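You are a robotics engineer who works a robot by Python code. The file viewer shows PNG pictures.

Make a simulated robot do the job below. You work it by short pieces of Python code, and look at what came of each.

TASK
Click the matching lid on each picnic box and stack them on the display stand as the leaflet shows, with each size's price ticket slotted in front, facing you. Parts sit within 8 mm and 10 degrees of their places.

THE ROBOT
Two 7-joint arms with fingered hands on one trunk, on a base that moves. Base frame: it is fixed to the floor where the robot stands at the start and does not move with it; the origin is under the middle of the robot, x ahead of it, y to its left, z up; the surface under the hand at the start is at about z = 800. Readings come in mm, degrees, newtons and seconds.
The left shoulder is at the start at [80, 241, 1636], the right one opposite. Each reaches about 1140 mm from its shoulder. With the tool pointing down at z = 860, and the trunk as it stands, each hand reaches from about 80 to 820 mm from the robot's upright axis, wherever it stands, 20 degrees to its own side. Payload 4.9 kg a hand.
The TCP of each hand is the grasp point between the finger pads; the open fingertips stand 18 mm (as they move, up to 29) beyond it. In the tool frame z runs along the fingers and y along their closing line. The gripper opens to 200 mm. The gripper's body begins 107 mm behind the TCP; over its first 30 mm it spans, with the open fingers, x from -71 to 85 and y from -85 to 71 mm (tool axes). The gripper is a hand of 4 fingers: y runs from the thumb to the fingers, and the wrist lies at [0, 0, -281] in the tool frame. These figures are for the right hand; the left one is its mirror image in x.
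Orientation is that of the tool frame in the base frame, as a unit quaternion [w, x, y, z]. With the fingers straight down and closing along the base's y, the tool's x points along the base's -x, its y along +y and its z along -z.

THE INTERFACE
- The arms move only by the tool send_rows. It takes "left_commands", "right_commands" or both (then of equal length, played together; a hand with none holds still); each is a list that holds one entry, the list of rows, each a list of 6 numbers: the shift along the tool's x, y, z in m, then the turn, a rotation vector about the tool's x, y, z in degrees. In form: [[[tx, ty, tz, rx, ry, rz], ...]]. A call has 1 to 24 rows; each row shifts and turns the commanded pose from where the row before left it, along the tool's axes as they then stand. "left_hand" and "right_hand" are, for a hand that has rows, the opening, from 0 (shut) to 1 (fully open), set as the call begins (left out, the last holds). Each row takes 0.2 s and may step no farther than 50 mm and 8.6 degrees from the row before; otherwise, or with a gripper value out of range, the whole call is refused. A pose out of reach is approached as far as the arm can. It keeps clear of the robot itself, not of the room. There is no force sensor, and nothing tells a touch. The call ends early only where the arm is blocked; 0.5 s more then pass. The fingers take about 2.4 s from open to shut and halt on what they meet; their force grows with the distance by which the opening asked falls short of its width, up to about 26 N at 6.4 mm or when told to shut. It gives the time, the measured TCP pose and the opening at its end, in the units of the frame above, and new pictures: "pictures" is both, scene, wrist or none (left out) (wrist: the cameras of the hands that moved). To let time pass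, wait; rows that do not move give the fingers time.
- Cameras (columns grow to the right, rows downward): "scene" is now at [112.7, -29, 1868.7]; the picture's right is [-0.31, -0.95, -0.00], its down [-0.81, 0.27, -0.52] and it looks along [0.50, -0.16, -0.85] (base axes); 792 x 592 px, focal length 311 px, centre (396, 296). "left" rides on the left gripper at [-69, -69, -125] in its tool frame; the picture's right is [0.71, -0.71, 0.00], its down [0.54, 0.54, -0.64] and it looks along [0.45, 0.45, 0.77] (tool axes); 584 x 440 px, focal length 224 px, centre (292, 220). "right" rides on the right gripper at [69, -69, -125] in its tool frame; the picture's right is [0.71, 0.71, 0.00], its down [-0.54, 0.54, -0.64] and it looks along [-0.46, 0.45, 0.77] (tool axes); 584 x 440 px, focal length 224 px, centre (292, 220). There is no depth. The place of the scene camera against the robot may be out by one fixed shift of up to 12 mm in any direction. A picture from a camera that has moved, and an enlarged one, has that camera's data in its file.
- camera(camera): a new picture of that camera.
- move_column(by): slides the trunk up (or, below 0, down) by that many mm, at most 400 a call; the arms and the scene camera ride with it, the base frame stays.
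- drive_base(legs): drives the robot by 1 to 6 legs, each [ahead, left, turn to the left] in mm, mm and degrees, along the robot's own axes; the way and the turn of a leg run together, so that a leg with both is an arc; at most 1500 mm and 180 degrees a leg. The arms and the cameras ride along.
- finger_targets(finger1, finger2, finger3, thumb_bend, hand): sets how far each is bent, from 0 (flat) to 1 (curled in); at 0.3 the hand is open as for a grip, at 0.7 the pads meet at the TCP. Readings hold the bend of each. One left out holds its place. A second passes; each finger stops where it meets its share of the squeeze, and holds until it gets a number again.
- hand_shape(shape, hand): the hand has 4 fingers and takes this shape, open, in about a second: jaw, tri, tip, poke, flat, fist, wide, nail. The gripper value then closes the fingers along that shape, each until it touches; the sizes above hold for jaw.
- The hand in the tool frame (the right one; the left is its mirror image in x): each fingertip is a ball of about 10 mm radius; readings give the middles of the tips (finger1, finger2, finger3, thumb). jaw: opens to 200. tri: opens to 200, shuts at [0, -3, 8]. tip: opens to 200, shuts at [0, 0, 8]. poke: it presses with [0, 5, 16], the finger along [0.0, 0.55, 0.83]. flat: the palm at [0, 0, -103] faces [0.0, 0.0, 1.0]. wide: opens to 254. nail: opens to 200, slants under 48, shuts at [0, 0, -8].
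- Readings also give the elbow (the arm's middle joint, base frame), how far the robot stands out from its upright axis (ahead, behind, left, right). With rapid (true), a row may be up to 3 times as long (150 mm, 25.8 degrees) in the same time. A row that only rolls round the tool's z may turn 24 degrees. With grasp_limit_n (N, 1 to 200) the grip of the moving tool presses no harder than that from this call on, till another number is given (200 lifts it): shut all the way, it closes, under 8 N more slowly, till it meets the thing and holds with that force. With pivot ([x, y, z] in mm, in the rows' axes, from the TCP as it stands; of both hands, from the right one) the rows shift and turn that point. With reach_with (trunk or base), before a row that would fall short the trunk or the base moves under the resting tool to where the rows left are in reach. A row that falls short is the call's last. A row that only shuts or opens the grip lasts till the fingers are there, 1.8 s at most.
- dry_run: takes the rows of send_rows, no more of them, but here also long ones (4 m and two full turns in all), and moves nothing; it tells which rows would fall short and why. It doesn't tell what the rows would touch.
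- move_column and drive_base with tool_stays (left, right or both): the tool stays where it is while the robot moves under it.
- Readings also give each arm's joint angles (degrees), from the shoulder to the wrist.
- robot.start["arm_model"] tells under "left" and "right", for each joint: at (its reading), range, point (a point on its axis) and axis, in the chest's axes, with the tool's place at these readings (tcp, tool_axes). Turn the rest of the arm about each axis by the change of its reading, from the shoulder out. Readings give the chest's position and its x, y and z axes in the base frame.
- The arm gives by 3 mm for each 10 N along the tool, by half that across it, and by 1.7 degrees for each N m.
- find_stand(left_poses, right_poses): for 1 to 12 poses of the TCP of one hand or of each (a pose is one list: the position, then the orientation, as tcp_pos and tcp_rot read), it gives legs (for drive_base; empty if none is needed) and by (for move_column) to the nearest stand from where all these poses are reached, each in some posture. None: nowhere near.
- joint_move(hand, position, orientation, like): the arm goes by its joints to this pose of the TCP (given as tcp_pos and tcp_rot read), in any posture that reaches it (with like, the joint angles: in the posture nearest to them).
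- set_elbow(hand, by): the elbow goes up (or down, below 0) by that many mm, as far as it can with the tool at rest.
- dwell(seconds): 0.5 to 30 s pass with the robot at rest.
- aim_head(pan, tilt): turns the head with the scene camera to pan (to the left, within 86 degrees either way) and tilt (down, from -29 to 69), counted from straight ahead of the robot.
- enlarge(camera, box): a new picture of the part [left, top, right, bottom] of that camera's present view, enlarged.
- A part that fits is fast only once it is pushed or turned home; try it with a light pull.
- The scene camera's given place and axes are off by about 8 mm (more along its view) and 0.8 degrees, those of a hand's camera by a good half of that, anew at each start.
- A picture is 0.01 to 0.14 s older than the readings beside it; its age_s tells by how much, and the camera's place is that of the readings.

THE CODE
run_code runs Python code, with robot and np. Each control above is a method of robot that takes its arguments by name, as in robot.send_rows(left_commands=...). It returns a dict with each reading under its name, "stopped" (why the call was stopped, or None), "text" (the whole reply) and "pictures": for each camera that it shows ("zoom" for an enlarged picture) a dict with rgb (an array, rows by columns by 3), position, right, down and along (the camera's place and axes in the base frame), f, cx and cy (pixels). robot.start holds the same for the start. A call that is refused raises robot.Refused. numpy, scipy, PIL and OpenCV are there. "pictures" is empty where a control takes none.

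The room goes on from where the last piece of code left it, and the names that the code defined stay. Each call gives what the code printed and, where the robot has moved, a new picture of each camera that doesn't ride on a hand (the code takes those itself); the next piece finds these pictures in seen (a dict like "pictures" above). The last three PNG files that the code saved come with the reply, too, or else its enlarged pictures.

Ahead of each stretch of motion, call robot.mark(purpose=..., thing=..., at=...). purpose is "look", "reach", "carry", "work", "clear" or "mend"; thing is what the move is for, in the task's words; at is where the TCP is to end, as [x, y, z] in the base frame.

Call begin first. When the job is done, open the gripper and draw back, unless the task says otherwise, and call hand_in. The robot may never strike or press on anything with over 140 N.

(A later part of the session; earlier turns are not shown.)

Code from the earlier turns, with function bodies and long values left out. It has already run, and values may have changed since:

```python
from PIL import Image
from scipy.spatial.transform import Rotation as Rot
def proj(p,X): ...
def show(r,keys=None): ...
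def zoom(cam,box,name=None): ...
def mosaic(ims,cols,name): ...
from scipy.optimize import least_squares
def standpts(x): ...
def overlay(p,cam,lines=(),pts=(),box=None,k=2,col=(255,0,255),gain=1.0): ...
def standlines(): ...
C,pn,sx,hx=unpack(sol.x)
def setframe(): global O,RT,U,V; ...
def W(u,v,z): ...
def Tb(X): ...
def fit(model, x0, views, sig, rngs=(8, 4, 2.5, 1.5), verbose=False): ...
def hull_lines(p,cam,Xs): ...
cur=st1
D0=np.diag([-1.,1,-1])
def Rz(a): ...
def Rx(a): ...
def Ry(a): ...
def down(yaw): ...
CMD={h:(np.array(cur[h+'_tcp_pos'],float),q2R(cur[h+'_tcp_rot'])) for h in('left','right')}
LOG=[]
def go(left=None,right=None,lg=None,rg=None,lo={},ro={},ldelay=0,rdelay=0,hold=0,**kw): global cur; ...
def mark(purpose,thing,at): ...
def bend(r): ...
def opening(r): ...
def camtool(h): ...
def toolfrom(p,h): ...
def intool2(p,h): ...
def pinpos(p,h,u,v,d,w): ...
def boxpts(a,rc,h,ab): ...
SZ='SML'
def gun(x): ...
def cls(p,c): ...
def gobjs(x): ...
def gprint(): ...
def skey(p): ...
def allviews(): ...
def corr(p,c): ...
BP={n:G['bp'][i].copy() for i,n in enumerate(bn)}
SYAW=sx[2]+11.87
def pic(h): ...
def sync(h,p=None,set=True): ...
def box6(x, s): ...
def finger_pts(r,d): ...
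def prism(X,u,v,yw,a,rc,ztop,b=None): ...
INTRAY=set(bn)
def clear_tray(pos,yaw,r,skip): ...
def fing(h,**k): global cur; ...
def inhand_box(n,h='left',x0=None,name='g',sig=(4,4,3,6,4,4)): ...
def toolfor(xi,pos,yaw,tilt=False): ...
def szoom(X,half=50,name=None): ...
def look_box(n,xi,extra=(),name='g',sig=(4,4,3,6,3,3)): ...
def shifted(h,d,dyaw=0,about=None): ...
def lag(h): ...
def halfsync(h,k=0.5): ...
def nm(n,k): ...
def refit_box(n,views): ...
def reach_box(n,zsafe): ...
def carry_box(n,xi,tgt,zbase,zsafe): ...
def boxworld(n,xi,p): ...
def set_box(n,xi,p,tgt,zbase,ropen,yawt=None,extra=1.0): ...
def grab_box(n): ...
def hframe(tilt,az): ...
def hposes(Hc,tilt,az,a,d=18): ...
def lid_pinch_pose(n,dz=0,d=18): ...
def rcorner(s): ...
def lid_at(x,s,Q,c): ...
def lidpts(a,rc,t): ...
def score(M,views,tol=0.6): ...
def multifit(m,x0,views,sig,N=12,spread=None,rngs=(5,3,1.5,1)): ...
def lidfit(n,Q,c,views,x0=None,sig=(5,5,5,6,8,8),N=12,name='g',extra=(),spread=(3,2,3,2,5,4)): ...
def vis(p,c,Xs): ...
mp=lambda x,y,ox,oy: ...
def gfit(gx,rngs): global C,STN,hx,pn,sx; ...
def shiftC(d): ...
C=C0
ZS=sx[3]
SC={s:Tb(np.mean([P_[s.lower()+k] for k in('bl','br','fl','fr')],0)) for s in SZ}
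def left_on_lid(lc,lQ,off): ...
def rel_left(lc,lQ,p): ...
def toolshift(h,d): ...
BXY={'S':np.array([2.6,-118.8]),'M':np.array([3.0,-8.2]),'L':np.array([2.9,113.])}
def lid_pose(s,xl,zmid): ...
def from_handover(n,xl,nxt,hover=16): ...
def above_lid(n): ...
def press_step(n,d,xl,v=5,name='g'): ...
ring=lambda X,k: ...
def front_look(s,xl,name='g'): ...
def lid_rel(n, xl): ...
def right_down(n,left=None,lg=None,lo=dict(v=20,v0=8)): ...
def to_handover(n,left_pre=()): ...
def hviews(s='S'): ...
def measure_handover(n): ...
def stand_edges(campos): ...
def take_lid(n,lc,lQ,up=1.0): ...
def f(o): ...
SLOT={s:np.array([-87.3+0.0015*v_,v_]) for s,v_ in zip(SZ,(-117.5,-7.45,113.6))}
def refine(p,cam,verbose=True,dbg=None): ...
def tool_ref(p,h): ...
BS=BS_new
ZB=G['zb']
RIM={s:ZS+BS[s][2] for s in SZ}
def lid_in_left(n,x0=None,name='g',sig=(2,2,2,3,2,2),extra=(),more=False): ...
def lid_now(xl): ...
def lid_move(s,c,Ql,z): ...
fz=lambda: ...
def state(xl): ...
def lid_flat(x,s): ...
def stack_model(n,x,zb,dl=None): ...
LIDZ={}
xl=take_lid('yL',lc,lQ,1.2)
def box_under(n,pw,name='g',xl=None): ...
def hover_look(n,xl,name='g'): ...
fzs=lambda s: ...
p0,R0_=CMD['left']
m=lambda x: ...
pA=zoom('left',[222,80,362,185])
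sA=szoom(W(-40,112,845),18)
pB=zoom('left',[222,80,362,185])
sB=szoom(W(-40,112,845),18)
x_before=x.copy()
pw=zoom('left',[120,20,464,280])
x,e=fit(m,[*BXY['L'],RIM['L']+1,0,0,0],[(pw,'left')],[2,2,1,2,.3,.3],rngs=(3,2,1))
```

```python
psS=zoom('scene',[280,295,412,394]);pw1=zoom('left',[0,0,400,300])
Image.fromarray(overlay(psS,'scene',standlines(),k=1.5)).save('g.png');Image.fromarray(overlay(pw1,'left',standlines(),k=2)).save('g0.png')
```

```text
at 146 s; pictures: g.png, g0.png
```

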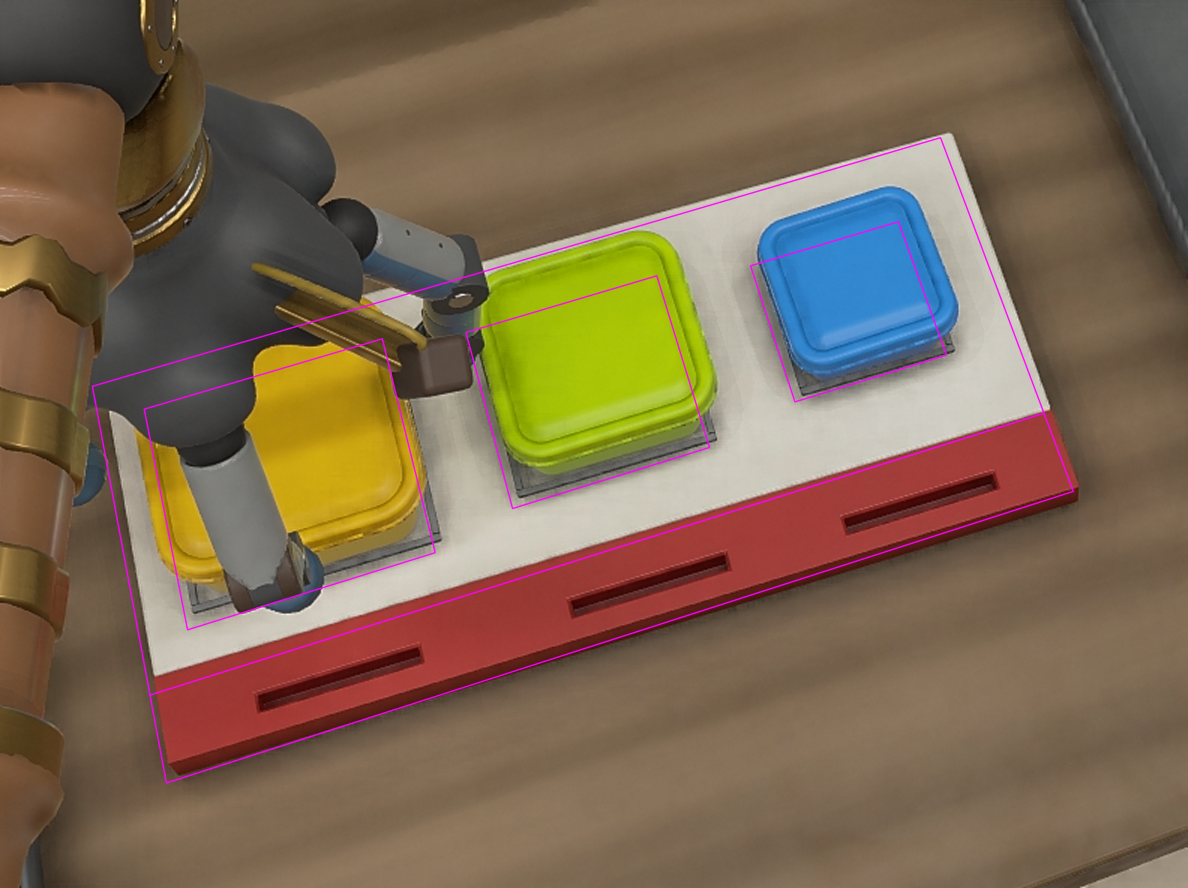

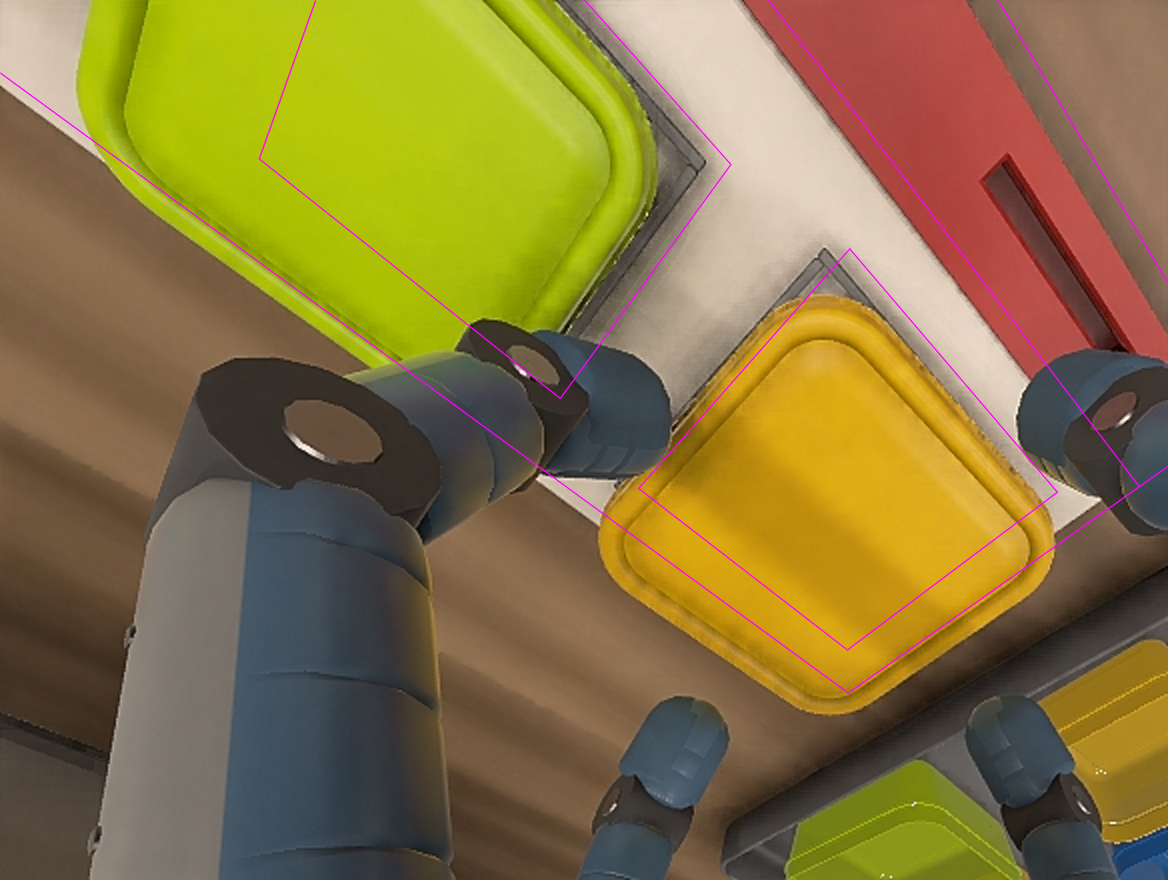

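```python
sx_old=sx.copy();P_=standpts(sx_old)
def stand_local(X,sx_): return Rz(-sx_[2])@(np.array(X)-[sx_[0],sx_[1],0])
SLOTL={s:stand_local(W(*SLOT[s],ZS),sx_old) for s in SZ}
ob=[(psS,'scene',1.5,k,v) for k,v in dict(br=(951,133),wr=(1050,409),wl=(155,676),fl=(168,763),fr=(1078,487),mfl=(518,497),mfr=(718,438),lfl=(192,612),lfr=(441,540),sfl=(802,394),sfr=(956,350)).items()]+[(pw1,'left',2,'mfl',(707,161)),(pw1,'left',2,'lfr',(824,248))]
def f(z):
    s_=sx_old.copy();s_[:3]+=z;P=standpts(s_);out=[]
    for p,cam,k_,key,o in ob:
        q=corr(p,C[cam]);out+=list((proj(q,P[key])[0]-np.array(o)/k_)*((P[key]-q['position'])@q['along'])/q['f'])
    return out
s_=least_squares(f,np.zeros(3));print(s_.x,s_.fun)
sx=sx_old.copy();sx[:3]+=s_.x
def upd_stand():
    global SC,SYAW,SLOT
    P=standpts(sx);SC={s:Tb(np.mean([P[s.lower()+k] for k in('bl','br','fl','fr')],0)) for s in SZ};SYAW=sx[2]-np.degrees(np.arctan2(RT[1,0],RT[0,0]))
    SLOT={s:Tb(Rz(sx[2])@SLOTL[s]+[sx[0],sx[1],0])[:2] for s in SZ};print(SC,SYAW,SLOT)
upd_stand()
refine(psS,'scene');refine(pw1,'left');refine(pw,'left')
def meas_stack(n,zb,views,x0=None,sig=(3,3,2,3,.5,.5),rngs=(4,2.5,1.5,1)):
    s=n[1];m=lambda x:[(n[0].upper(),stack_model(n,x,zb))]
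    x,e=fit(m,[*SC[s][:2],zb+BS[s][2]+1,SYAW,0,0] if x0 is None else x0,views,sig,rngs=rngs);print(n,'lid',x,e,'off frame',x[:2]-SC[s][:2],'over rim',round(x[2]-zb-BS[s][2],2));LIDZ[s]=x;return x
meas_stack('yL',ZS,[(pw,'left'),(psS,'scene')]);meas_stack('gM',ZS,[(pw1,'left'),(psS,'scene')]);meas_stack('bS',ZS,[(psS,'scene')],sig=(3,3,.3,3,.1,.1))
mosaic([overlay(p_,c,hull_lines(p_,c,[stack_model(n,LIDZ[n[1]],ZS) for n in ns])+standlines(),k=k) for p_,c,k,ns in((pw1,'left',1.35,('gM','yL')),(psS,'scene',1,('bS','gM','yL')))],2,'g0')
```

```text
[ 2.63 -5.01 -0.94] [ 0.48 -0.06  0.39  0.17  0.26  0.13  0.96  0.41  0.4   0.33  0.5  -0.27 -0.6   0.18  0.77 -0.    0.21 -0.38  0.19  0.09 -0.62 -0.07  0.26  1.17  0.86  1.08]
{'S': array([   4.47, -121.84,  820.21]), 'M': array([  6.48, -11.84, 820.21]), 'L': array([  8.68, 109.05, 820.21])} -1.0467123826850884 {'S': array([ -85.79, -120.37]), 'M': array([-83.82, -10.34]), 'L': array([-81.66, 110.69])}
refine scene shift [ 0.7 -0.1 -1.3] 374 0.21
refine left shift [ 0.36  1.07 -0.  ] 133 0.18
refine left shift [0.28 1.08 0.11] 126 0.16
yL lid [  6.28 109.32 859.71  -0.18   0.12  -0.  ] (167, 0.1) off frame [-2.41  0.27] over rim 1.22
gM lid [  5.01 -14.58 853.4   -0.57  -0.06  -3.04] (148, 0.26) off frame [-1.47 -2.73] over rim -0.76
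bS lid [   1.24 -122.4   851.05    0.87    0.      0.  ] (84, 0.22) off frame [-3.23 -0.56] over rim 0.93
at 146 s; pictures: g0.png
```

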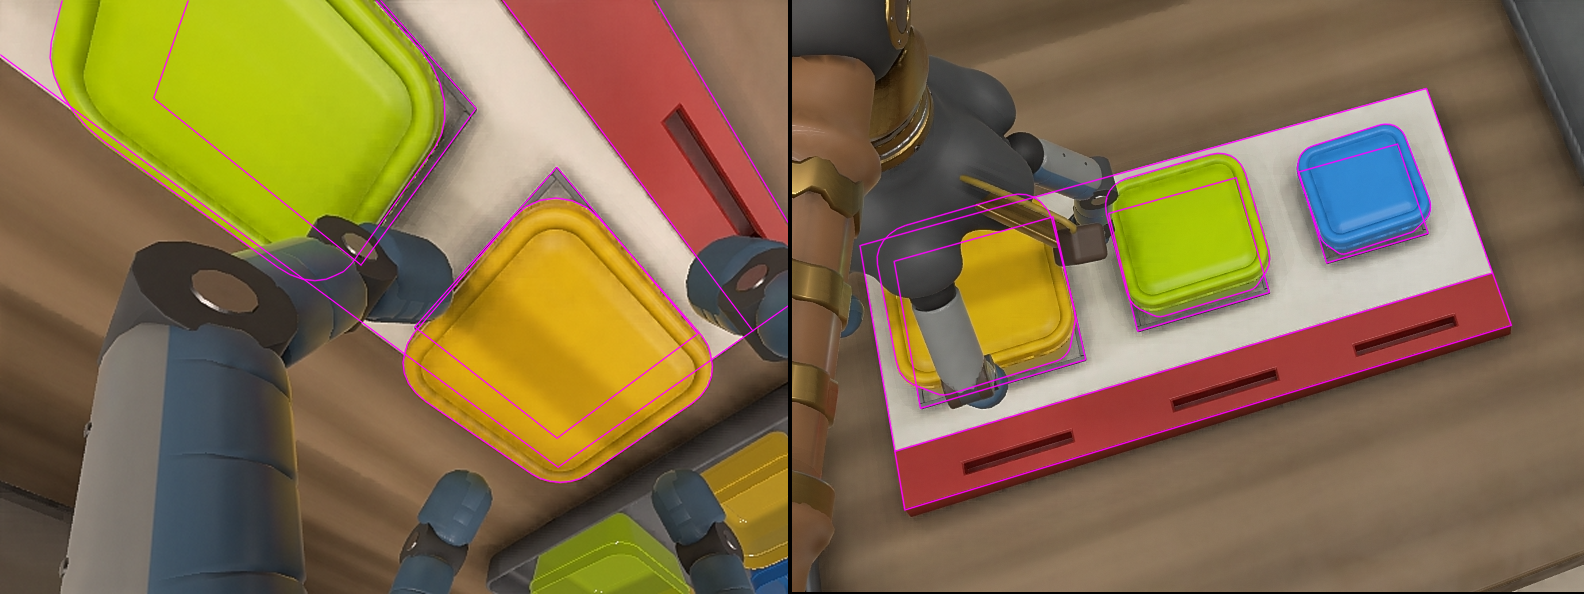

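```python
pm=zoom('left',[10,0,260,188]);sm=szoom(W(5,-14,845),20)
for x0 in([5,-14,855,-1,0,0],[5.5,-13,856,0,0,0]):
    x,e=fit(lambda x:[('G',lid_flat(x,'M'))],x0,[(pm,'left')],[3,3,3,3,3,3],rngs=(3,2,1));print(x,e)
xs,e=fit(lambda x:[('G',stack_model('gM',x,ZS))],[5,-14,855.2,-1,0,0],[(sm,'scene')],[3,3,.1,3,.1,.1],rngs=(3,2,1));print(xs,e)
mosaic([overlay(pm,'left',hull_lines(pm,'left',[lid_flat(x,'M')])+standlines(),k=1.35),overlay(sm,'scene',hull_lines(sm,'scene',[lid_flat(x,'M')]),k=1)],2,'g0')
```

```text
[  5.13 -13.89 855.3   -0.06  -0.32  -0.52] (51, 0.03)
[  5.07 -13.84 855.56  -0.    -0.24  -0.27] (51, 0.04)
[  4.69 -14.83 855.2   -0.63  -0.01   0.  ] (88, 0.17)
at 146 s; pictures: g0.png
```

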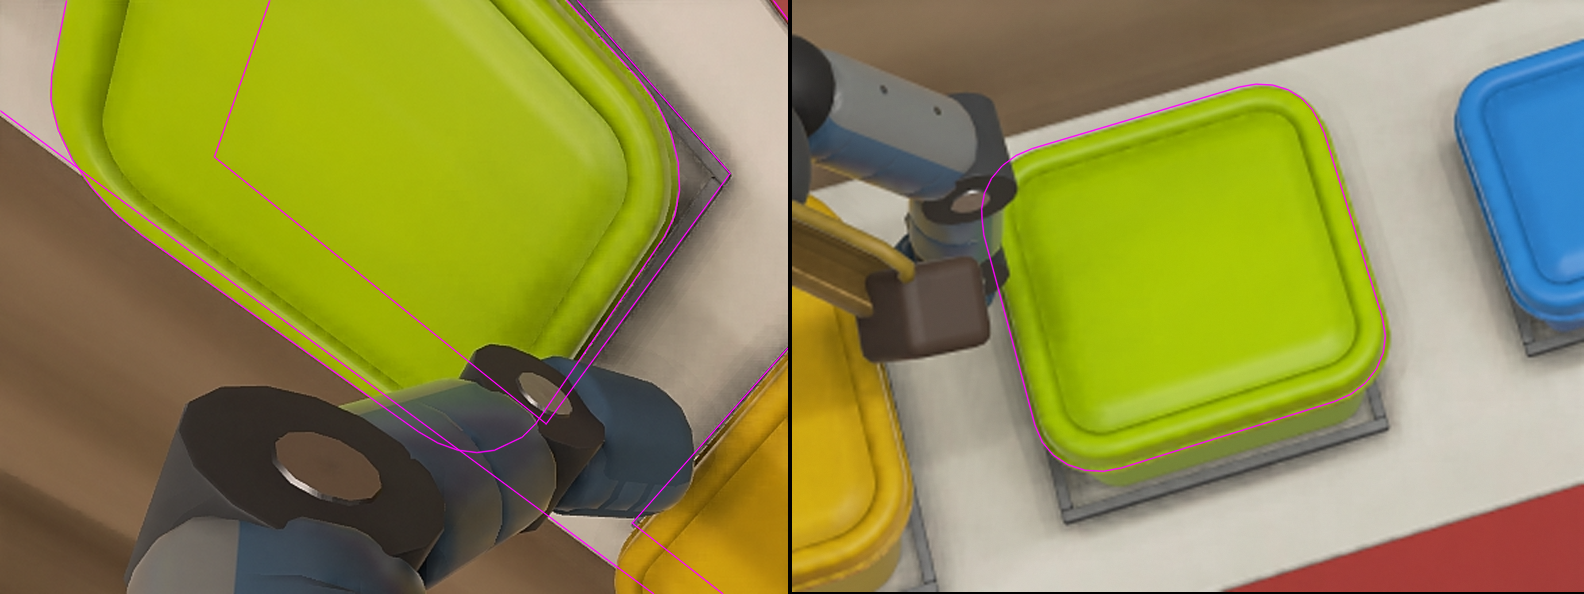

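```python
LIDZ['M']=np.array([4.9,-14.3,855.3,-.4,0,0])
xL=LIDZ['L'].copy();CMD['left']=tool_ref(pw,'left')
mark('work','large yellow lid',W(xL[0],xL[1],880))
fing('left',finger1=1,finger3=1,finger2=bend(67),thumb=bend(67))
go(left=[(W(xL[0],xL[1],886),down(-90))],lo=dict(v=3,v0=3,v1=3),hold=1);print(cur['left_fingertips'])
f=np.array(cur['left_fingertips']);assert max(abs(f[0,0]),abs(f[2,0]))<11
go(left=[(W(xL[0],xL[1],880.5),down(-90)),(W(xL[0]-2.8,xL[1]+.3,869.5),down(-90))],lo=dict(v=4,v0=4,v1=3,blend=1));print('lag',lag('left'),cur['left_fingertips'])
go(left=[(W(xL[0],xL[1],880.5),down(-90)),(W(xL[0],xL[1],900),down(-90))],lo=dict(v=8,v0=5,v1=6,acc=3,blend=1))
pw=zoom('left',[120,20,464,280]);refine(pw,'left');psS=zoom('scene',[280,295,412,394]);refine(psS,'scene')
x=meas_stack('yL',ZS,[(pw,'left'),(psS,'scene')],xL)
Image.fromarray(overlay(pw,'left',hull_lines(pw,'left',[stack_model('yL',x,ZS)])+standlines(),k=2,gain=1.1)).save('g.png')
```

```text
left bend [0.68, 0.47, 0.68, 0.47] tips [[-25.2, -0.1, -0.8], [0.0, 66.6, 8.0], [24.1, 0.8, -2.1], [-0.6, -66.9, 7.7]] w 57.0 None
rows 5 t 148.8
left tcp [  5.8 108.  885.2] meas-cmd [-0.5 -1.3 -0.8] [-0.2 -0.  -0.2] w 56.5 q [-12, 10, -3, 82, 1, -91, 17]
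[[-7.4, -0.4, -15.2], [0.0, 66.6, 8.0], [6.8, -0.2, -16.1], [-0.6, -66.9, 7.7]]
rows 5 t 150.1
left tcp [  3.2 108.2 870.3] meas-cmd [-0.3 -1.4  0.8] [-0.2 -0.  -0.2] w 56.8 q [-13, 10, -3, 79, 1, -89, 18]
lag [ 0.48 -1.07  0.83] [[-7.4, -0.4, -15.2], [0.0, 66.6, 8.0], [6.8, -0.2, -16.1], [-0.6, -66.9, 7.7]]
rows 5 t 151.4
left tcp [  5.4 108.4 899.2] meas-cmd [-0.9 -0.9 -0.8] [-0.2 -0.1 -0.2] w 56.8 q [-12, 10, -3, 84, 1, -93, 17]
refine left shift [ 0.65  0.25 -0.07] 139 0.18
refine scene shift [ 0.65 -0.09 -1.24] 388 0.2
yL lid [  6.37 109.29 859.65  -0.21   0.12   0.02] (140, 0.09) off frame [-2.32  0.24] over rim 1.15
at 151 s; pictures: scene, g.png
```

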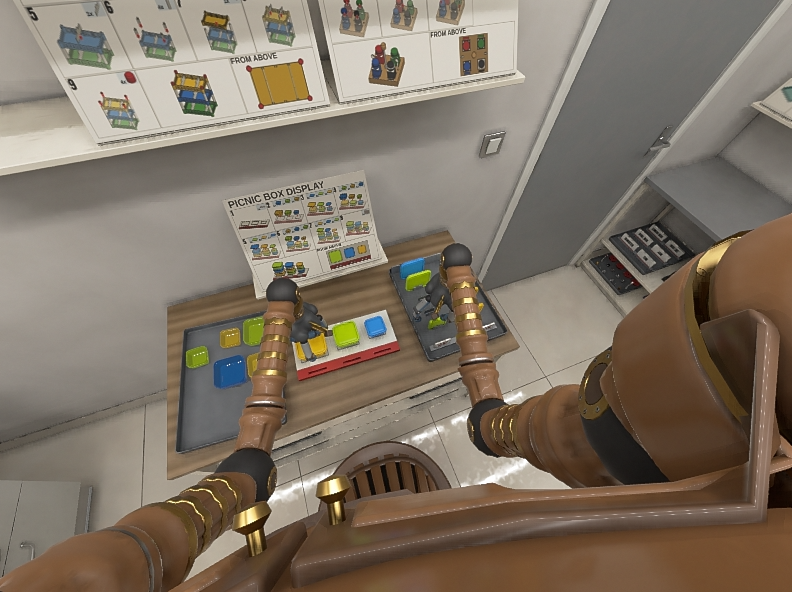

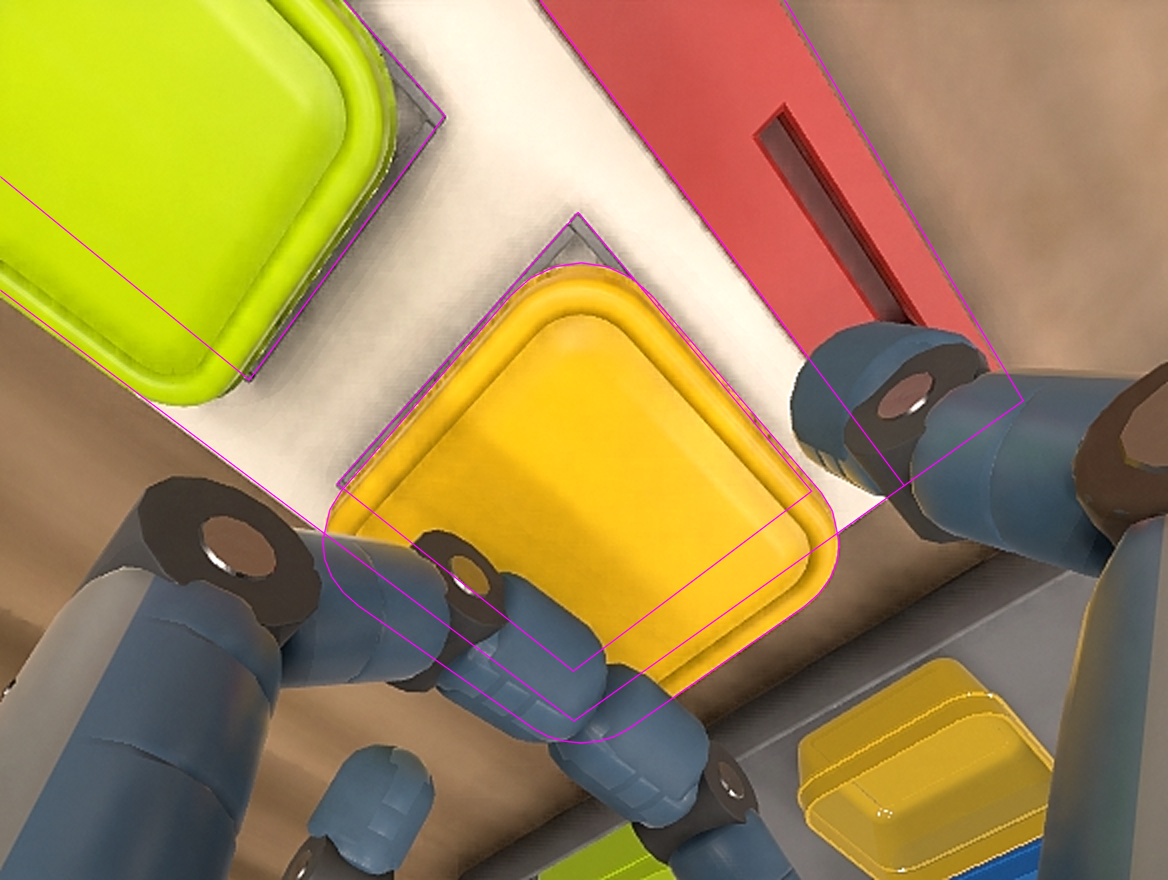

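```python
def reach_box(n,zsafe):
    u,v,yw=BP[n];zt=ZB+BS[n[1]][2]+3.5;p0,R0_=CMD['left'];R=down(-90+yw)
    mark('reach',nm(n,'picnic box'),W(u,v,zt))
    t0=Tb(p0);w=[]
    if t0[2]<zsafe-3: w.append((W(t0[0],t0[1],zsafe),R0_))
    if zsafe>925: w.append((W(t0[0]*.6+u*.4,max(t0[1]+30,min(v-40,240)),zsafe),Rot.from_rotvec(.6*Rot.from_matrix(R@R0_.T).as_rotvec()).as_matrix()@R0_))
    go(left=w+[(W(u,v-12,max(zt+62,min(zsafe,920))),R),(W(u,v,zt+30),R)],lo=dict(blend=40,v0=12,v1=8))
def grab_box(n):
    p=zoom('left',[150,70,434,284]);x,e=refit_box(n,[(p,'left')])
    assert e[0]>25 and np.abs(x[[0,1,3]]-BP[n]).max()<4,'check box'
    BP[n]=BP[n]*.3+x[[0,1,3]]*.7;u,v,yw=BP[n];zt=ZB+BS[n[1]][2]+3.5;halfsync('left',.8)
    f=np.array(cur['left_fingertips']);assert abs(f[0,0])<11 and abs(f[2,0])<11 and min(f[1,1],-f[3,1])>BS[n[1]][0]+13,f
    print(clear_tray(np.array([u,v,zt]),yw-90,f[1,1],n) if len(INTRAY)>1 else '')
    go(left=[(W(u,v,zt),down(-90+yw))],lo=dict(v=12,v0=10,v1=5,acc=4))
    l=lag('left');print('lag',l);assert l[2]<3,'blocked'
    a=BS[n[1]][0];fing('left',finger2=bend(a-3),thumb=bend(a+4.5));INTRAY.discard(n)
    f=np.array(cur['left_fingertips']);assert f[1,1]-f[3,1]<2*a+17
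    return np.array([0,(f[1,1]+f[3,1])/2,3.5,0,0,0])
def carry_box(n,xi,tgt,zbase,zsafe,yawt):
    pt,Rt=toolfor(xi,[*tgt,zbase+BS[n[1]][2]+12],-90+yawt);p0,R0_=CMD['left'];t0=Tb(p0);t1=Tb(pt);zs=max(zsafe,t1[2]+20)
    mark('carry',nm(n,'picnic box'),pt-[0,0,12])
    vm=max(250,t1[1]+70);w=[(W(t0[0],t0[1],t0[2]+70 if t0[1]>vm+40 else zs),R0_)]
    if t0[1]>vm+40: w.append((W(t1[0]*.6+t0[0]*.4,vm,zs),Rt))
    go(left=w+[(W(t1[0],t1[1]+6,zs),Rt),(pt,Rt)],lo=dict(blend=30,v0=8,v1=6))
    show(cur,['left_fingertips'])
def look_box(n,xi,extra=(),name='g',sig=(3,3,2,4,1.5,1.5)):
    pw=zoom('left',[60,0,524,350]);refine(pw,'left')
    p=zoom('left',[152,70,432,281]);t,R=tool_ref(p,'left');P=boxpts(*BS[n[1]])*[1,1,-1]
    m=lambda x:[(n[0].upper(),(P@(Rx(x[4])@Ry(x[5])@Rz(x[3])).T+x[:3])@R.T+t)]
    x,e=fit(m,xi,[(p,'left')],sig,rngs=(3,2,1.5,1));X=m(x)[0][1]
    Ro=RT.T@R@Rx(x[4])@Ry(x[5])@Rz(x[3])@D0;eul=Rot.from_matrix(Ro).as_euler('zxy',degrees=True)
    print('in hand',x,e,'| rim at',Tb(t+R@x[:3]),'bottom at',Tb(X[-28:].mean(0)),'yaw,tilts',eul)
    if name: Image.fromarray(overlay(p,'left',hull_lines(p,'left',[X]+list(extra))+[X[np.r_[0:28,0]]]+standlines(),k=1.6)).save(name+'.png')
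    return x,p
def boxworld(n,xi,p):
    t,R=tool_ref(p,'left');Ro=R@Rx(xi[4])@Ry(xi[5])@Rz(xi[3]);rim=Tb(t+R@xi[:3]);bot=Tb(t+R@xi[:3]+Ro@[0,0,BS[n[1]][2]])
    return rim,bot,Rot.from_matrix(RT.T@Ro@D0).as_euler('zxy',degrees=True)[0]
def stack_target(s):
    x=LIDZ[s];return x[:2]+np.clip(SC[s][:2]-x[:2],-.6,.6),x[2]+1.5,(x[3]+SYAW)/2
reach_box('bL',899)
xi=grab_box('bL');tg,zb_,yt=stack_target('L')
carry_box('bL',xi,tg,zb_,930,yt)
xi,p=look_box('bL',xi,[lid_flat(LIDZ['L'],'L')]);print(tg,zb_,yt)
```

```text
rows 10 t 154.4
left tcp [  5.1 383.8 876.8] meas-cmd [ 1.6 -0.7 -1.1] [-0.   0.2  0. ] w 57.0 q [7, 9, 9, 82, -1, -90, -16]
bL was [  3.46 384.55  -1.8 ] now [  2.37 384.18  -1.76] (77, 0.05)
{'f2': (19.6, 'yS'), 'th': (57.9, 'bM')}
rows 4 t 155.6
left tcp [  2.8 383.7 845.6] meas-cmd [ 0.1 -0.6 -2.3] [-0.1  0.2 -0. ] w 57.0 q [7, 9, 9, 77, -1, -86, -16]
lag [-1.01 -1.23 -0.36]
left bend [0.78, 0.52, 0.78, 0.52] tips [[-7.2, 0.3, -17.0], [-0.7, 53.2, 8.8], [6.8, -0.2, -16.4], [0.5, -54.5, 7.4]] w 44.7 None
rows 11 t 160.2
left tcp [  6.8 107.3 914.7] meas-cmd [-0.9 -1.8 -2.2] [ 0.2  0.1 -0.3] w 43.5 q [-12, 10, -4, 85, 1, -95, 17]
left_fingertips : [[-7.2, 0.3, -17.0], [-0.3, 54.2, 8.5], [6.8, -0.2, -16.4], [-0.9, -51.1, 6.2]]
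refine left shift [-0.01 -0.29  1.18] 140 0.24
in hand [-0.16  0.77  1.38  0.41  0.53  0.28] (72, 0.07) | rim at [  7.03 108.18 916.34] bottom at [  6.64 108.54 876.06] yaw,tilts [-91.34   0.51   0.56]
[  6.97 109.05] 861.1478218223833 -0.6303757355763759
at 160 s; pictures: scene, g.png
```

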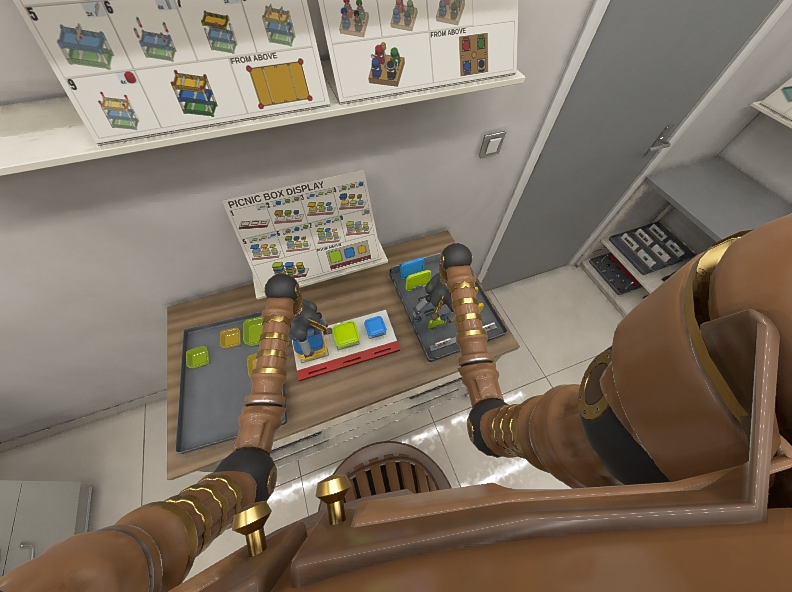

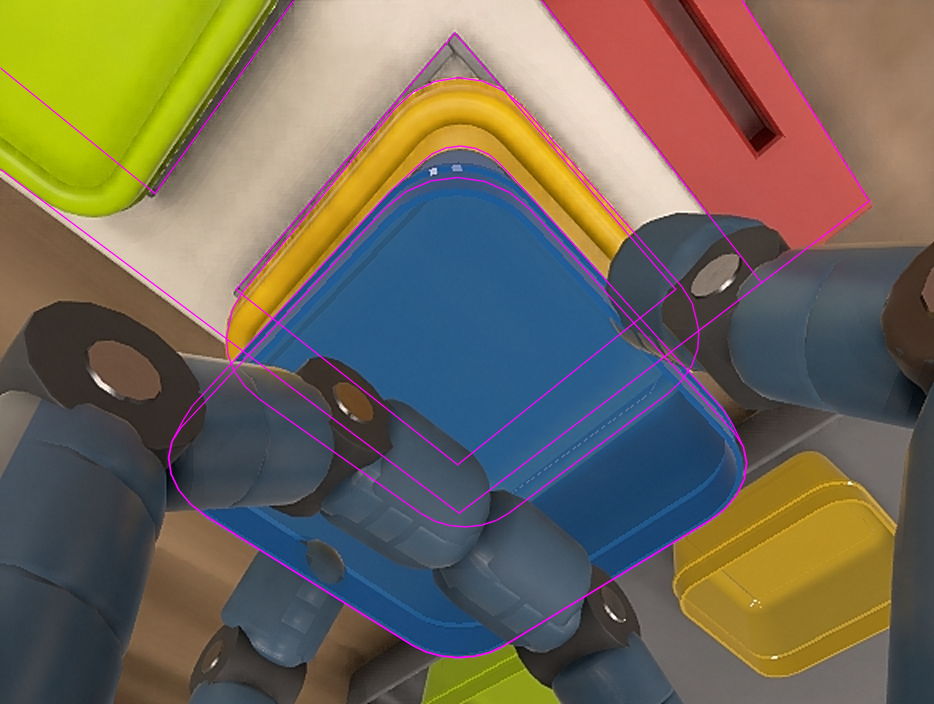

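```python
BOXP={}
def set_box(n,xi,p,tgt,zbase,ropen,yawt,extra=1.8):
    rim,bot,yw=boxworld(n,xi,p);c=(rim+bot)/2;d=np.array(tgt)-c[:2];dz=zbase-bot[2]-extra;dy=(-90+yawt)-yw
    print('corr',d,dz,dy);assert np.abs(d).max()<8 and -22<dz<-4 and abs(dy)<8
    CMD['left']=tool_ref(p,'left');ab=W(*c)
    a=shifted('left',[*d,dz*0.45],dy,ab);b=shifted('left',[*d,dz],dy,ab)
    mark('carry',nm(n,'picnic box'),b[0])
    go(left=[a,b],lo=dict(v=6,v0=6,v1=2.5,acc=2,blend=3))
    xi2,p=look_box(n,xi,name=None);l=RT.T@(tool_ref(p,'left')[0]-CMD['left'][0]);print('lag',l);assert l[2]<4
    mark('clear',nm(n,'picnic box'),b[0]+[0,0,40])
    fing('left',finger2=bend(ropen),thumb=bend(ropen))
    xi2,p=look_box(n,xi2,name='g0');rim,bot,yw=boxworld(n,xi2,p);BOXP[n]=np.array([*rim,yw+90,0,0]);print('bottom over lid mid',bot[2]-LIDZ[n[1]][2])
    return p
pL=set_box('bL',xi,p,tg,zb_,63,yt)
reach_box('yM',935)
def scene_stand():
    ps=zoom('scene',[276,285,416,390]);refine(ps,'scene');return ps
def meas_box(n,views,sig=(2,2,2,3,1.5,1.5)):
    s=n[1];m=lambda x:[(n[0].upper(),box6(x,s))];x,e=fit(m,BOXP[n],views,sig,rngs=(2.5,1.5,1));print(n,'box',x,e,'off frame',x[:2]-SC[s][:2],'bottom over lid mid',round(x[2]-BS[s][2]-LIDZ[s][2],2));return x
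psS=scene_stand();BOXP['bL']=meas_box('bL',[(pL,'left'),(psS,'scene')])
Image.fromarray(overlay(psS,'scene',hull_lines(psS,'scene',[box6(BOXP['bL'],'L')]),k=1.3)).save('g1.png')
fing('left',finger2=bend(56),thumb=bend(56))
xi=grab_box('yM');tg,zb_,yt=stack_target('M')
carry_box('yM',xi,tg,zb_,960,yt)
xi,p=look_box('yM',xi,[lid_flat(LIDZ['M'],'M')]);print(tg,zb_,yt)
```

```text
corr [0.13 0.69] -16.713396754075053 0.7054709814476894
rows 4 t 161.6
left tcp [  6.5 109.7 899.3] meas-cmd [ 0.1  0.6 -1.7] [-0.1 -0.3  0.2] w 48.8 q [-12, 10, -4, 83, 0, -93, 18]
refine left shift [0.9  0.01 1.05] 153 0.26
in hand [0.76 0.48 0.95 0.14 0.42 0.21] (39, 0.03) | rim at [  7.51 109.9  899.53] bottom at [  7.4  110.17 859.25] yaw,tilts [-90.08   0.39   0.16]
lag [ 0.63  0.1  -0.53]
left bend [0.78, 0.48, 0.78, 0.47] tips [[-7.2, 0.3, -17.0], [-0.9, 64.1, 7.8], [6.8, -0.2, -16.4], [-0.3, -65.7, 7.9]] w 55.5 None
refine left shift [0.77 0.03 0.68] 160 0.28
in hand [ 0.04  0.01 -1.65 -0.58  5.78  0.81] (71, 0.12) | rim at [  6.47 109.17 902.09] bottom at [  2.61 109.85 861.99] yaw,tilts [-89.33   0.98   5.49]
bottom over lid mid 2.345548970899472
rows 9 t 165.1
left tcp [ -1.8 286.2 871.5] meas-cmd [-0.1 -0.6 -2. ] [-0.2  0.1  0.2] w 55.4 q [1, 6, 4, 84, 0, -90, -3]
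refine scene shift [ 0.76 -0.13 -1.26] 411 0.2
bL box [  4.82 108.97 903.76   0.23   0.37   2.56] (104, 0.11) off frame [-3.86 -0.08] bottom over lid mid 3.83
left bend [0.78, 0.51, 0.78, 0.51] tips [[-7.2, 0.3, -17.0], [-0.5, 58.3, 8.0], [6.8, -0.2, -16.4], [-0.6, -56.9, 7.8]] w 48.1 None
yM was [ -1.74 286.84  -0.22] now [ -3.26 284.1   -0.25] (66, 0.08)
{'f2': (7.2, 'gL'), 'th': (26.7, 'bM')}
rows 4 t 167.1
left tcp [ -3.  286.5 843.6] meas-cmd [-0.2  1.6  0.1] [-0.2  0.1  0.2] w 48.1 q [1, 6, 4, 80, 0, -86, -3]
lag [-0.29  2.58  0.26]
left bend [0.78, 0.55, 0.78, 0.56] tips [[-7.2, 0.3, -17.0], [0.9, 44.9, 9.6], [6.8, -0.2, -16.4], [0.3, -45.8, 8.0]] w 38.4 None
rows 13 t 171.5
left tcp [  5.2 -13.5 907.2] meas-cmd [-0.8  0.2 -1. ] [0.1 0.2 0.3] w 35.4 q [-23, 16, -6, 76, 2, -92, 30]
left_fingertips : [[-7.2, 0.3, -17.0], [-0.1, 48.3, 11.2], [6.8, -0.2, -16.4], [0.0, -43.1, 8.1]]
refine left shift [-0.04 -0.54  0.73] 94 0.07
in hand [-0.32  2.3   3.8   1.37 -0.13 -0.38] (53, 0.07) | rim at [  8.07 -13.9  904.42] bottom at [  8.06 -14.1  868.47] yaw,tilts [-91.92  -0.32   0.01]
[  5.5 -13.7] 856.8 -0.7233561913425441
at 171 s; pictures: scene, g0.png, g1.png, g.png
```

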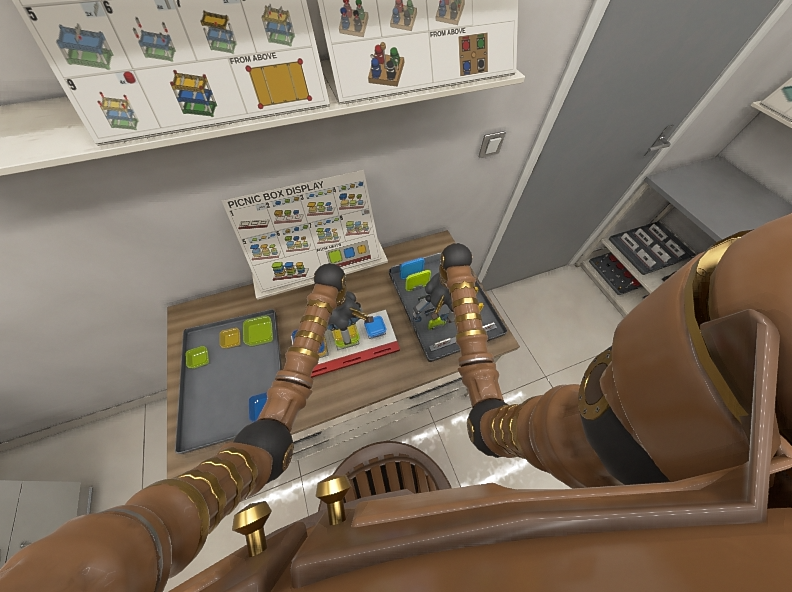

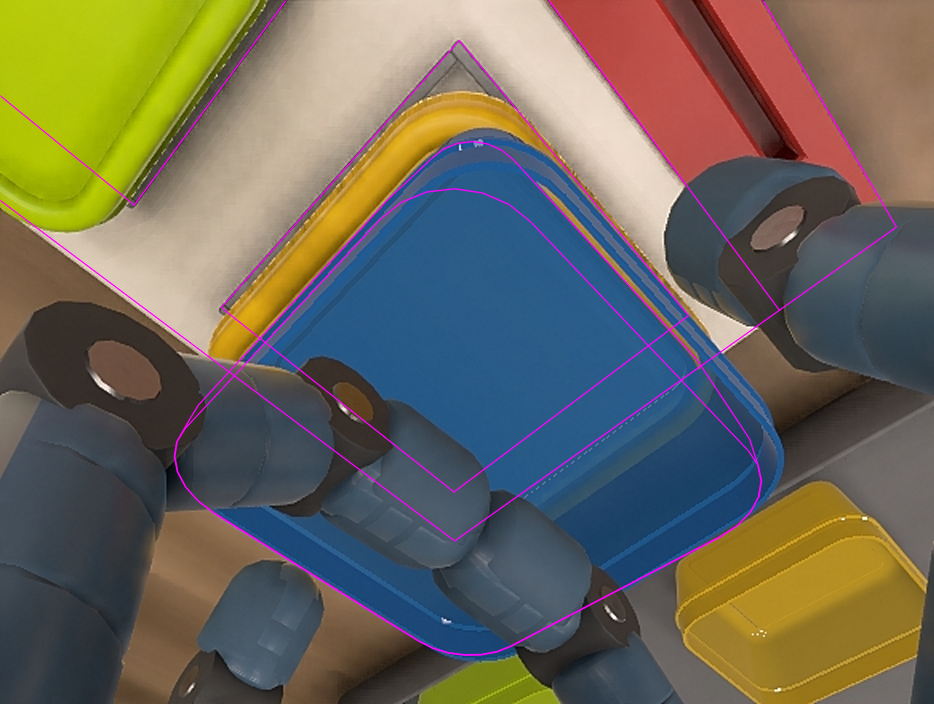

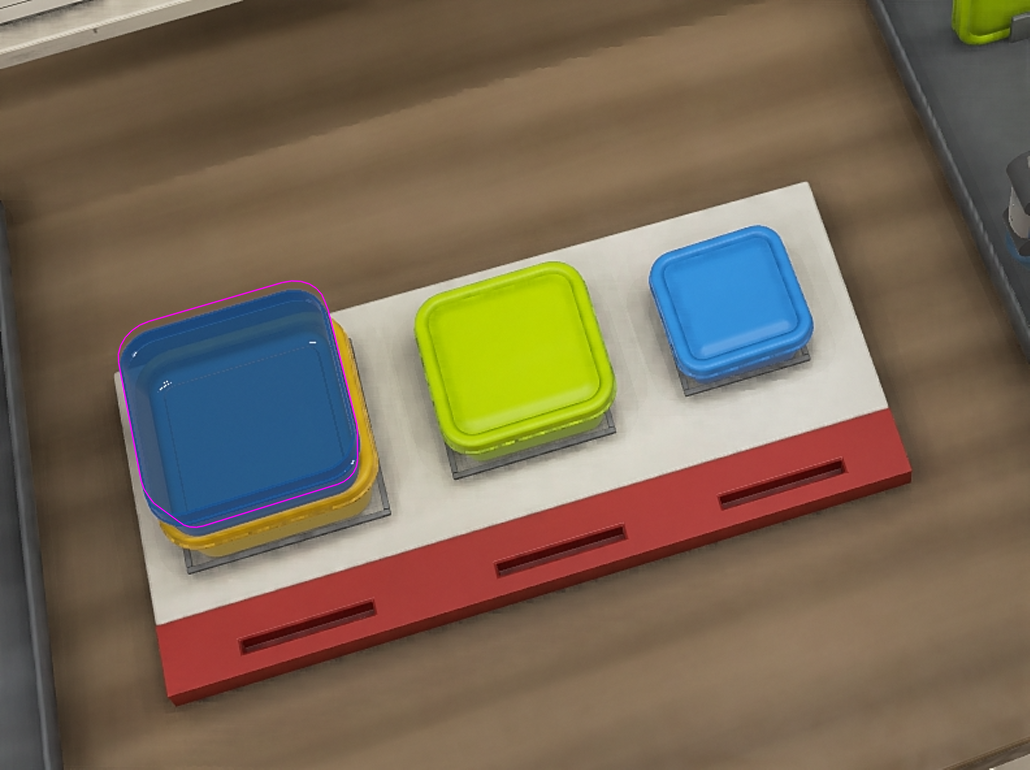

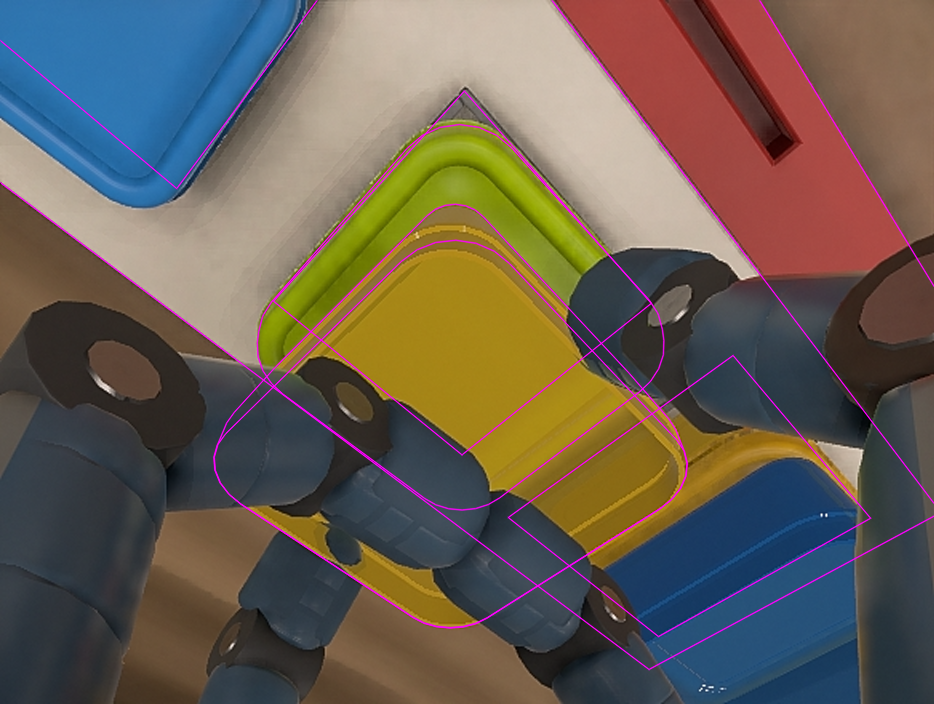

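```python
for a,r_ in LOG[-6:]: print(r_['time_s'],list(a.keys()),r_['left_bend'],r_['left_fingertips'],r_['left_grip_width'])
pb=zoom('left',[340,200,584,384],'g1')
for x0 in([0,109,903,0,0,2],[1,109,904,0,0,0]):
    x,e=fit(lambda x:[('B',box6(x,'L'))],x0,[(pL,'left'),(psS,'scene')],[3,3,3,3,3,3],rngs=(4,2.5,1.5,1));print(x,e)
mosaic([overlay(p_,c,hull_lines(p_,c,[box6(x,'L')])+[ring(box6(x,'L'),0)],k=k) for p_,c,k in((pL,'left',1.35),(psS,'scene',1))],2,'g0')
```

```text
155.6 ['left_commands'] [0.78, 0.47, 0.78, 0.47] [[-7.2, 0.3, -17.0], [0.0, 66.6, 8.0], [6.8, -0.2, -16.4], [-0.6, -66.9, 7.7]] 57.0
160.2 ['left_commands'] [0.78, 0.52, 0.78, 0.52] [[-7.2, 0.3, -17.0], [-0.3, 54.2, 8.5], [6.8, -0.2, -16.4], [-0.9, -51.1, 6.2]] 43.5
161.6 ['left_commands'] [0.78, 0.55, 0.78, 0.53] [[-7.2, 0.3, -17.0], [-1.4, 47.2, 7.8], [6.8, -0.2, -16.4], [0.4, -57.7, 9.9]] 48.8
165.1 ['left_commands'] [0.78, 0.48, 0.78, 0.48] [[-7.2, 0.3, -17.0], [-0.9, 64.1, 7.8], [6.8, -0.2, -16.4], [0.0, -64.0, 8.0]] 55.4
167.1 ['left_commands'] [0.78, 0.51, 0.78, 0.51] [[-7.2, 0.3, -17.0], [-0.5, 58.3, 8.0], [6.8, -0.2, -16.4], [-0.6, -56.9, 7.8]] 48.1
171.5 ['left_commands'] [0.78, 0.54, 0.78, 0.56] [[-7.2, 0.3, -17.0], [-0.1, 48.3, 11.2], [6.8, -0.2, -16.4], [0.0, -43.1, 8.1]] 35.4
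[ -0.2  108.99 903.58   0.13   1.37   0.75] (192, 0.13)
[ -0.21 109.   903.57   0.12   1.41   0.68] (192, 0.13)
at 171 s; pictures: g1.png, g0.png
```

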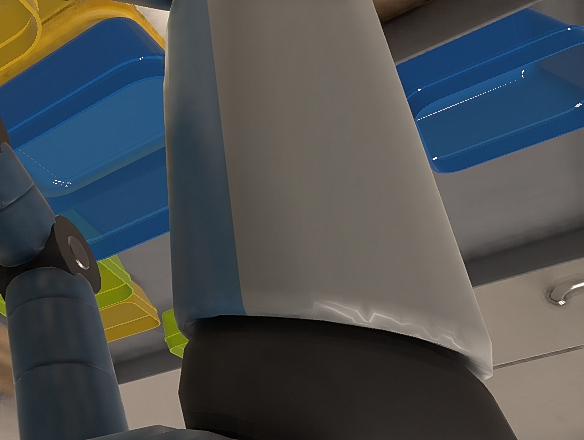

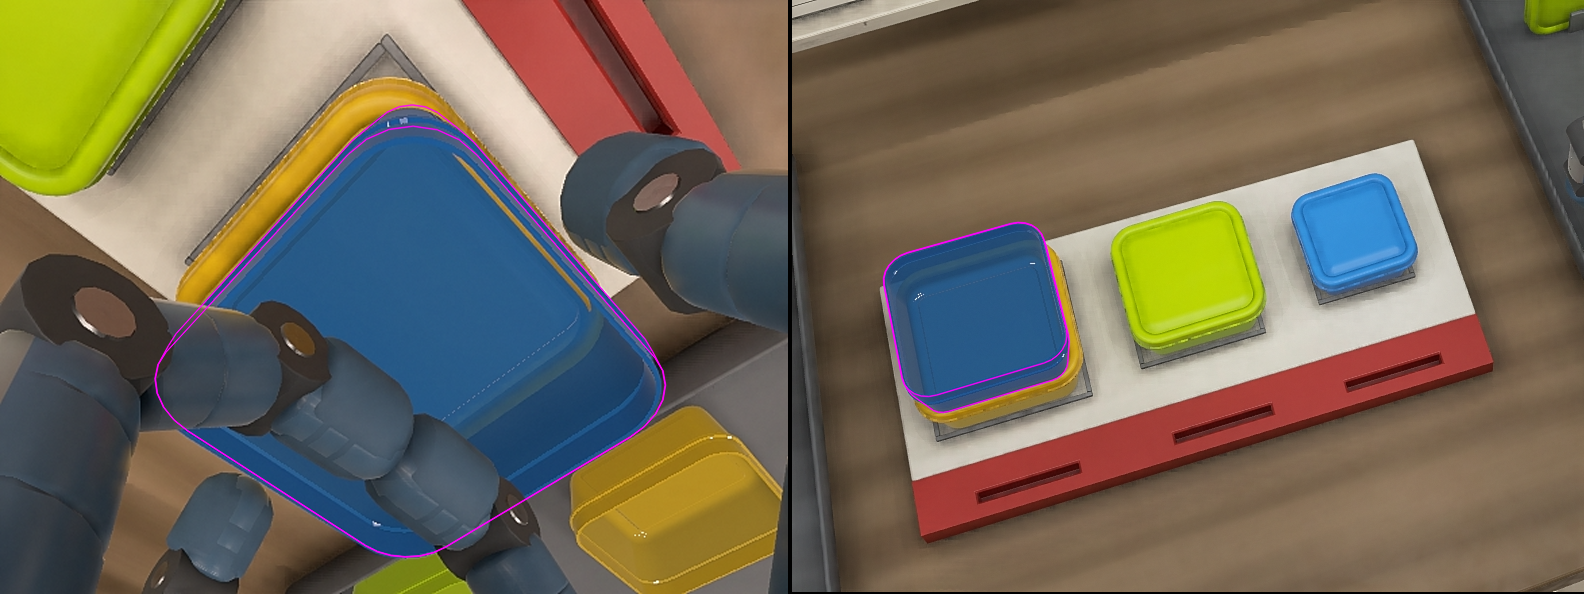

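```python
BOXP['bL']=x.copy()
a_=BS['M'][0];fing('left',finger2=bend(a_+5.7),thumb=bend(a_+5.7))
f=np.array(cur['left_fingertips']);xi[1]=(f[1,1]+f[3,1])/2
xi,p=look_box('yM',xi,[lid_flat(LIDZ['M'],'M')])
def set_box(n,xi,p,tgt,zbase,ropen,yawt,extra=1.5,purpose='carry'):
    def step(xi,p,dzt,v):
        rim,bot,yw=boxworld(n,xi,p);c=(rim+bot)/2;d=np.array(tgt)-c[:2];dz=zbase+dzt-bot[2];dy=(-90+yawt)-yw
        print('corr',d,round(dz,1),round(dy,1));assert np.abs(d).max()<9 and -22<dz<1 and abs(dy)<8
        CMD['left']=tool_ref(p,'left');ab=W(*c)
        go(left=[shifted('left',[*d,dz*0.5],dy,ab),shifted('left',[*d,dz],dy,ab)],lo=dict(v=v,v0=v,v1=2.5,acc=2,blend=2))
        f=np.array(cur['left_fingertips']);print('pinch',f[1],f[3]);x0=xi.copy();x0[1]=(f[1,1]+f[3,1])/2
        return look_box(n,x0,name='g0')
    mark(purpose,nm(n,'picnic box'),CMD['left'][0]-[0,0,12])
    xi,p=step(xi,p,-extra,6)
    l=RT.T@(tool_ref(p,'left')[0]-CMD['left'][0]);print('lag',l);rim,bot,yw=boxworld(n,xi,p)
    assert l[2]<4 and np.abs((rim+bot)[:2]/2-tgt).max()<2.2,'not seated'
    mark('clear',nm(n,'picnic box'),CMD['left'][0]+[0,0,40])
    fing('left',finger2=bend(ropen),thumb=bend(ropen))
    xi2,p=look_box(n,xi,name='g0');rim,bot,yw=boxworld(n,xi2,p);BOXP[n]=np.array([*rim,yw+90,0,0]);print('bottom over lid mid',bot[2]-LIDZ[n[1]][2])
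    return p
pM=set_box('yM',xi,p,tg,zb_,64,yt)
```

```text
left bend [0.78, 0.54, 0.78, 0.57] tips [[-7.2, 0.3, -17.0], [-0.8, 48.0, 10.7], [6.8, -0.2, -16.4], [0.0, -43.1, 8.1]] w 35.6 None
refine left shift [-0.28 -0.35  0.6 ] 92 0.04
in hand [-0.45  2.21  4.89  1.78 -0.52 -0.26] (55, 0.1) | rim at [  7.93 -13.43 903.31] bottom at [  8.21 -13.6  867.36] yaw,tilts [-92.33  -0.27  -0.43]
corr [-2.57 -0.19] -12.1 1.6
rows 4 t 173.8
left tcp [  4.7 -13.1 895.3] meas-cmd [ 1.5  0.1 -0.8] [ 0.1  0.1 -0.2] w 35.4 q [-23, 16, -6, 74, 2, -90, 31]
pinch [-1.  46.7 10. ] [  0.9 -43.2   7.5]
refine left shift [-0.33 -0.78  0.45] 118 0.31
in hand [-0.35  2.75  1.77  0.97 -1.36 -0.39] (57, 0.08) | rim at [  7.09 -14.07 893.76] bottom at [  7.89 -14.21 857.82] yaw,tilts [-90.2   -0.21  -1.27]
lag [ 1.19 -0.56 -0.61]
left bend [0.78, 0.48, 0.78, 0.47] tips [[-7.2, 0.3, -17.0], [-0.2, 64.1, 8.5], [6.8, -0.2, -16.4], [-0.1, -64.6, 8.9]] w 55.1 None
refine left shift [-0.32 -0.72  0.71] 168 0.32
in hand [-0.43  1.74  1.49  0.71 -1.5  -0.47] (64, 0.06) | rim at [  6.01 -14.02 894.24] bottom at [  6.87 -14.2  858.3 ] yaw,tilts [-89.96  -0.3   -1.37]
bottom over lid mid 3.0038749775017095
at 175 s; pictures: scene, g.png, g0.png
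```

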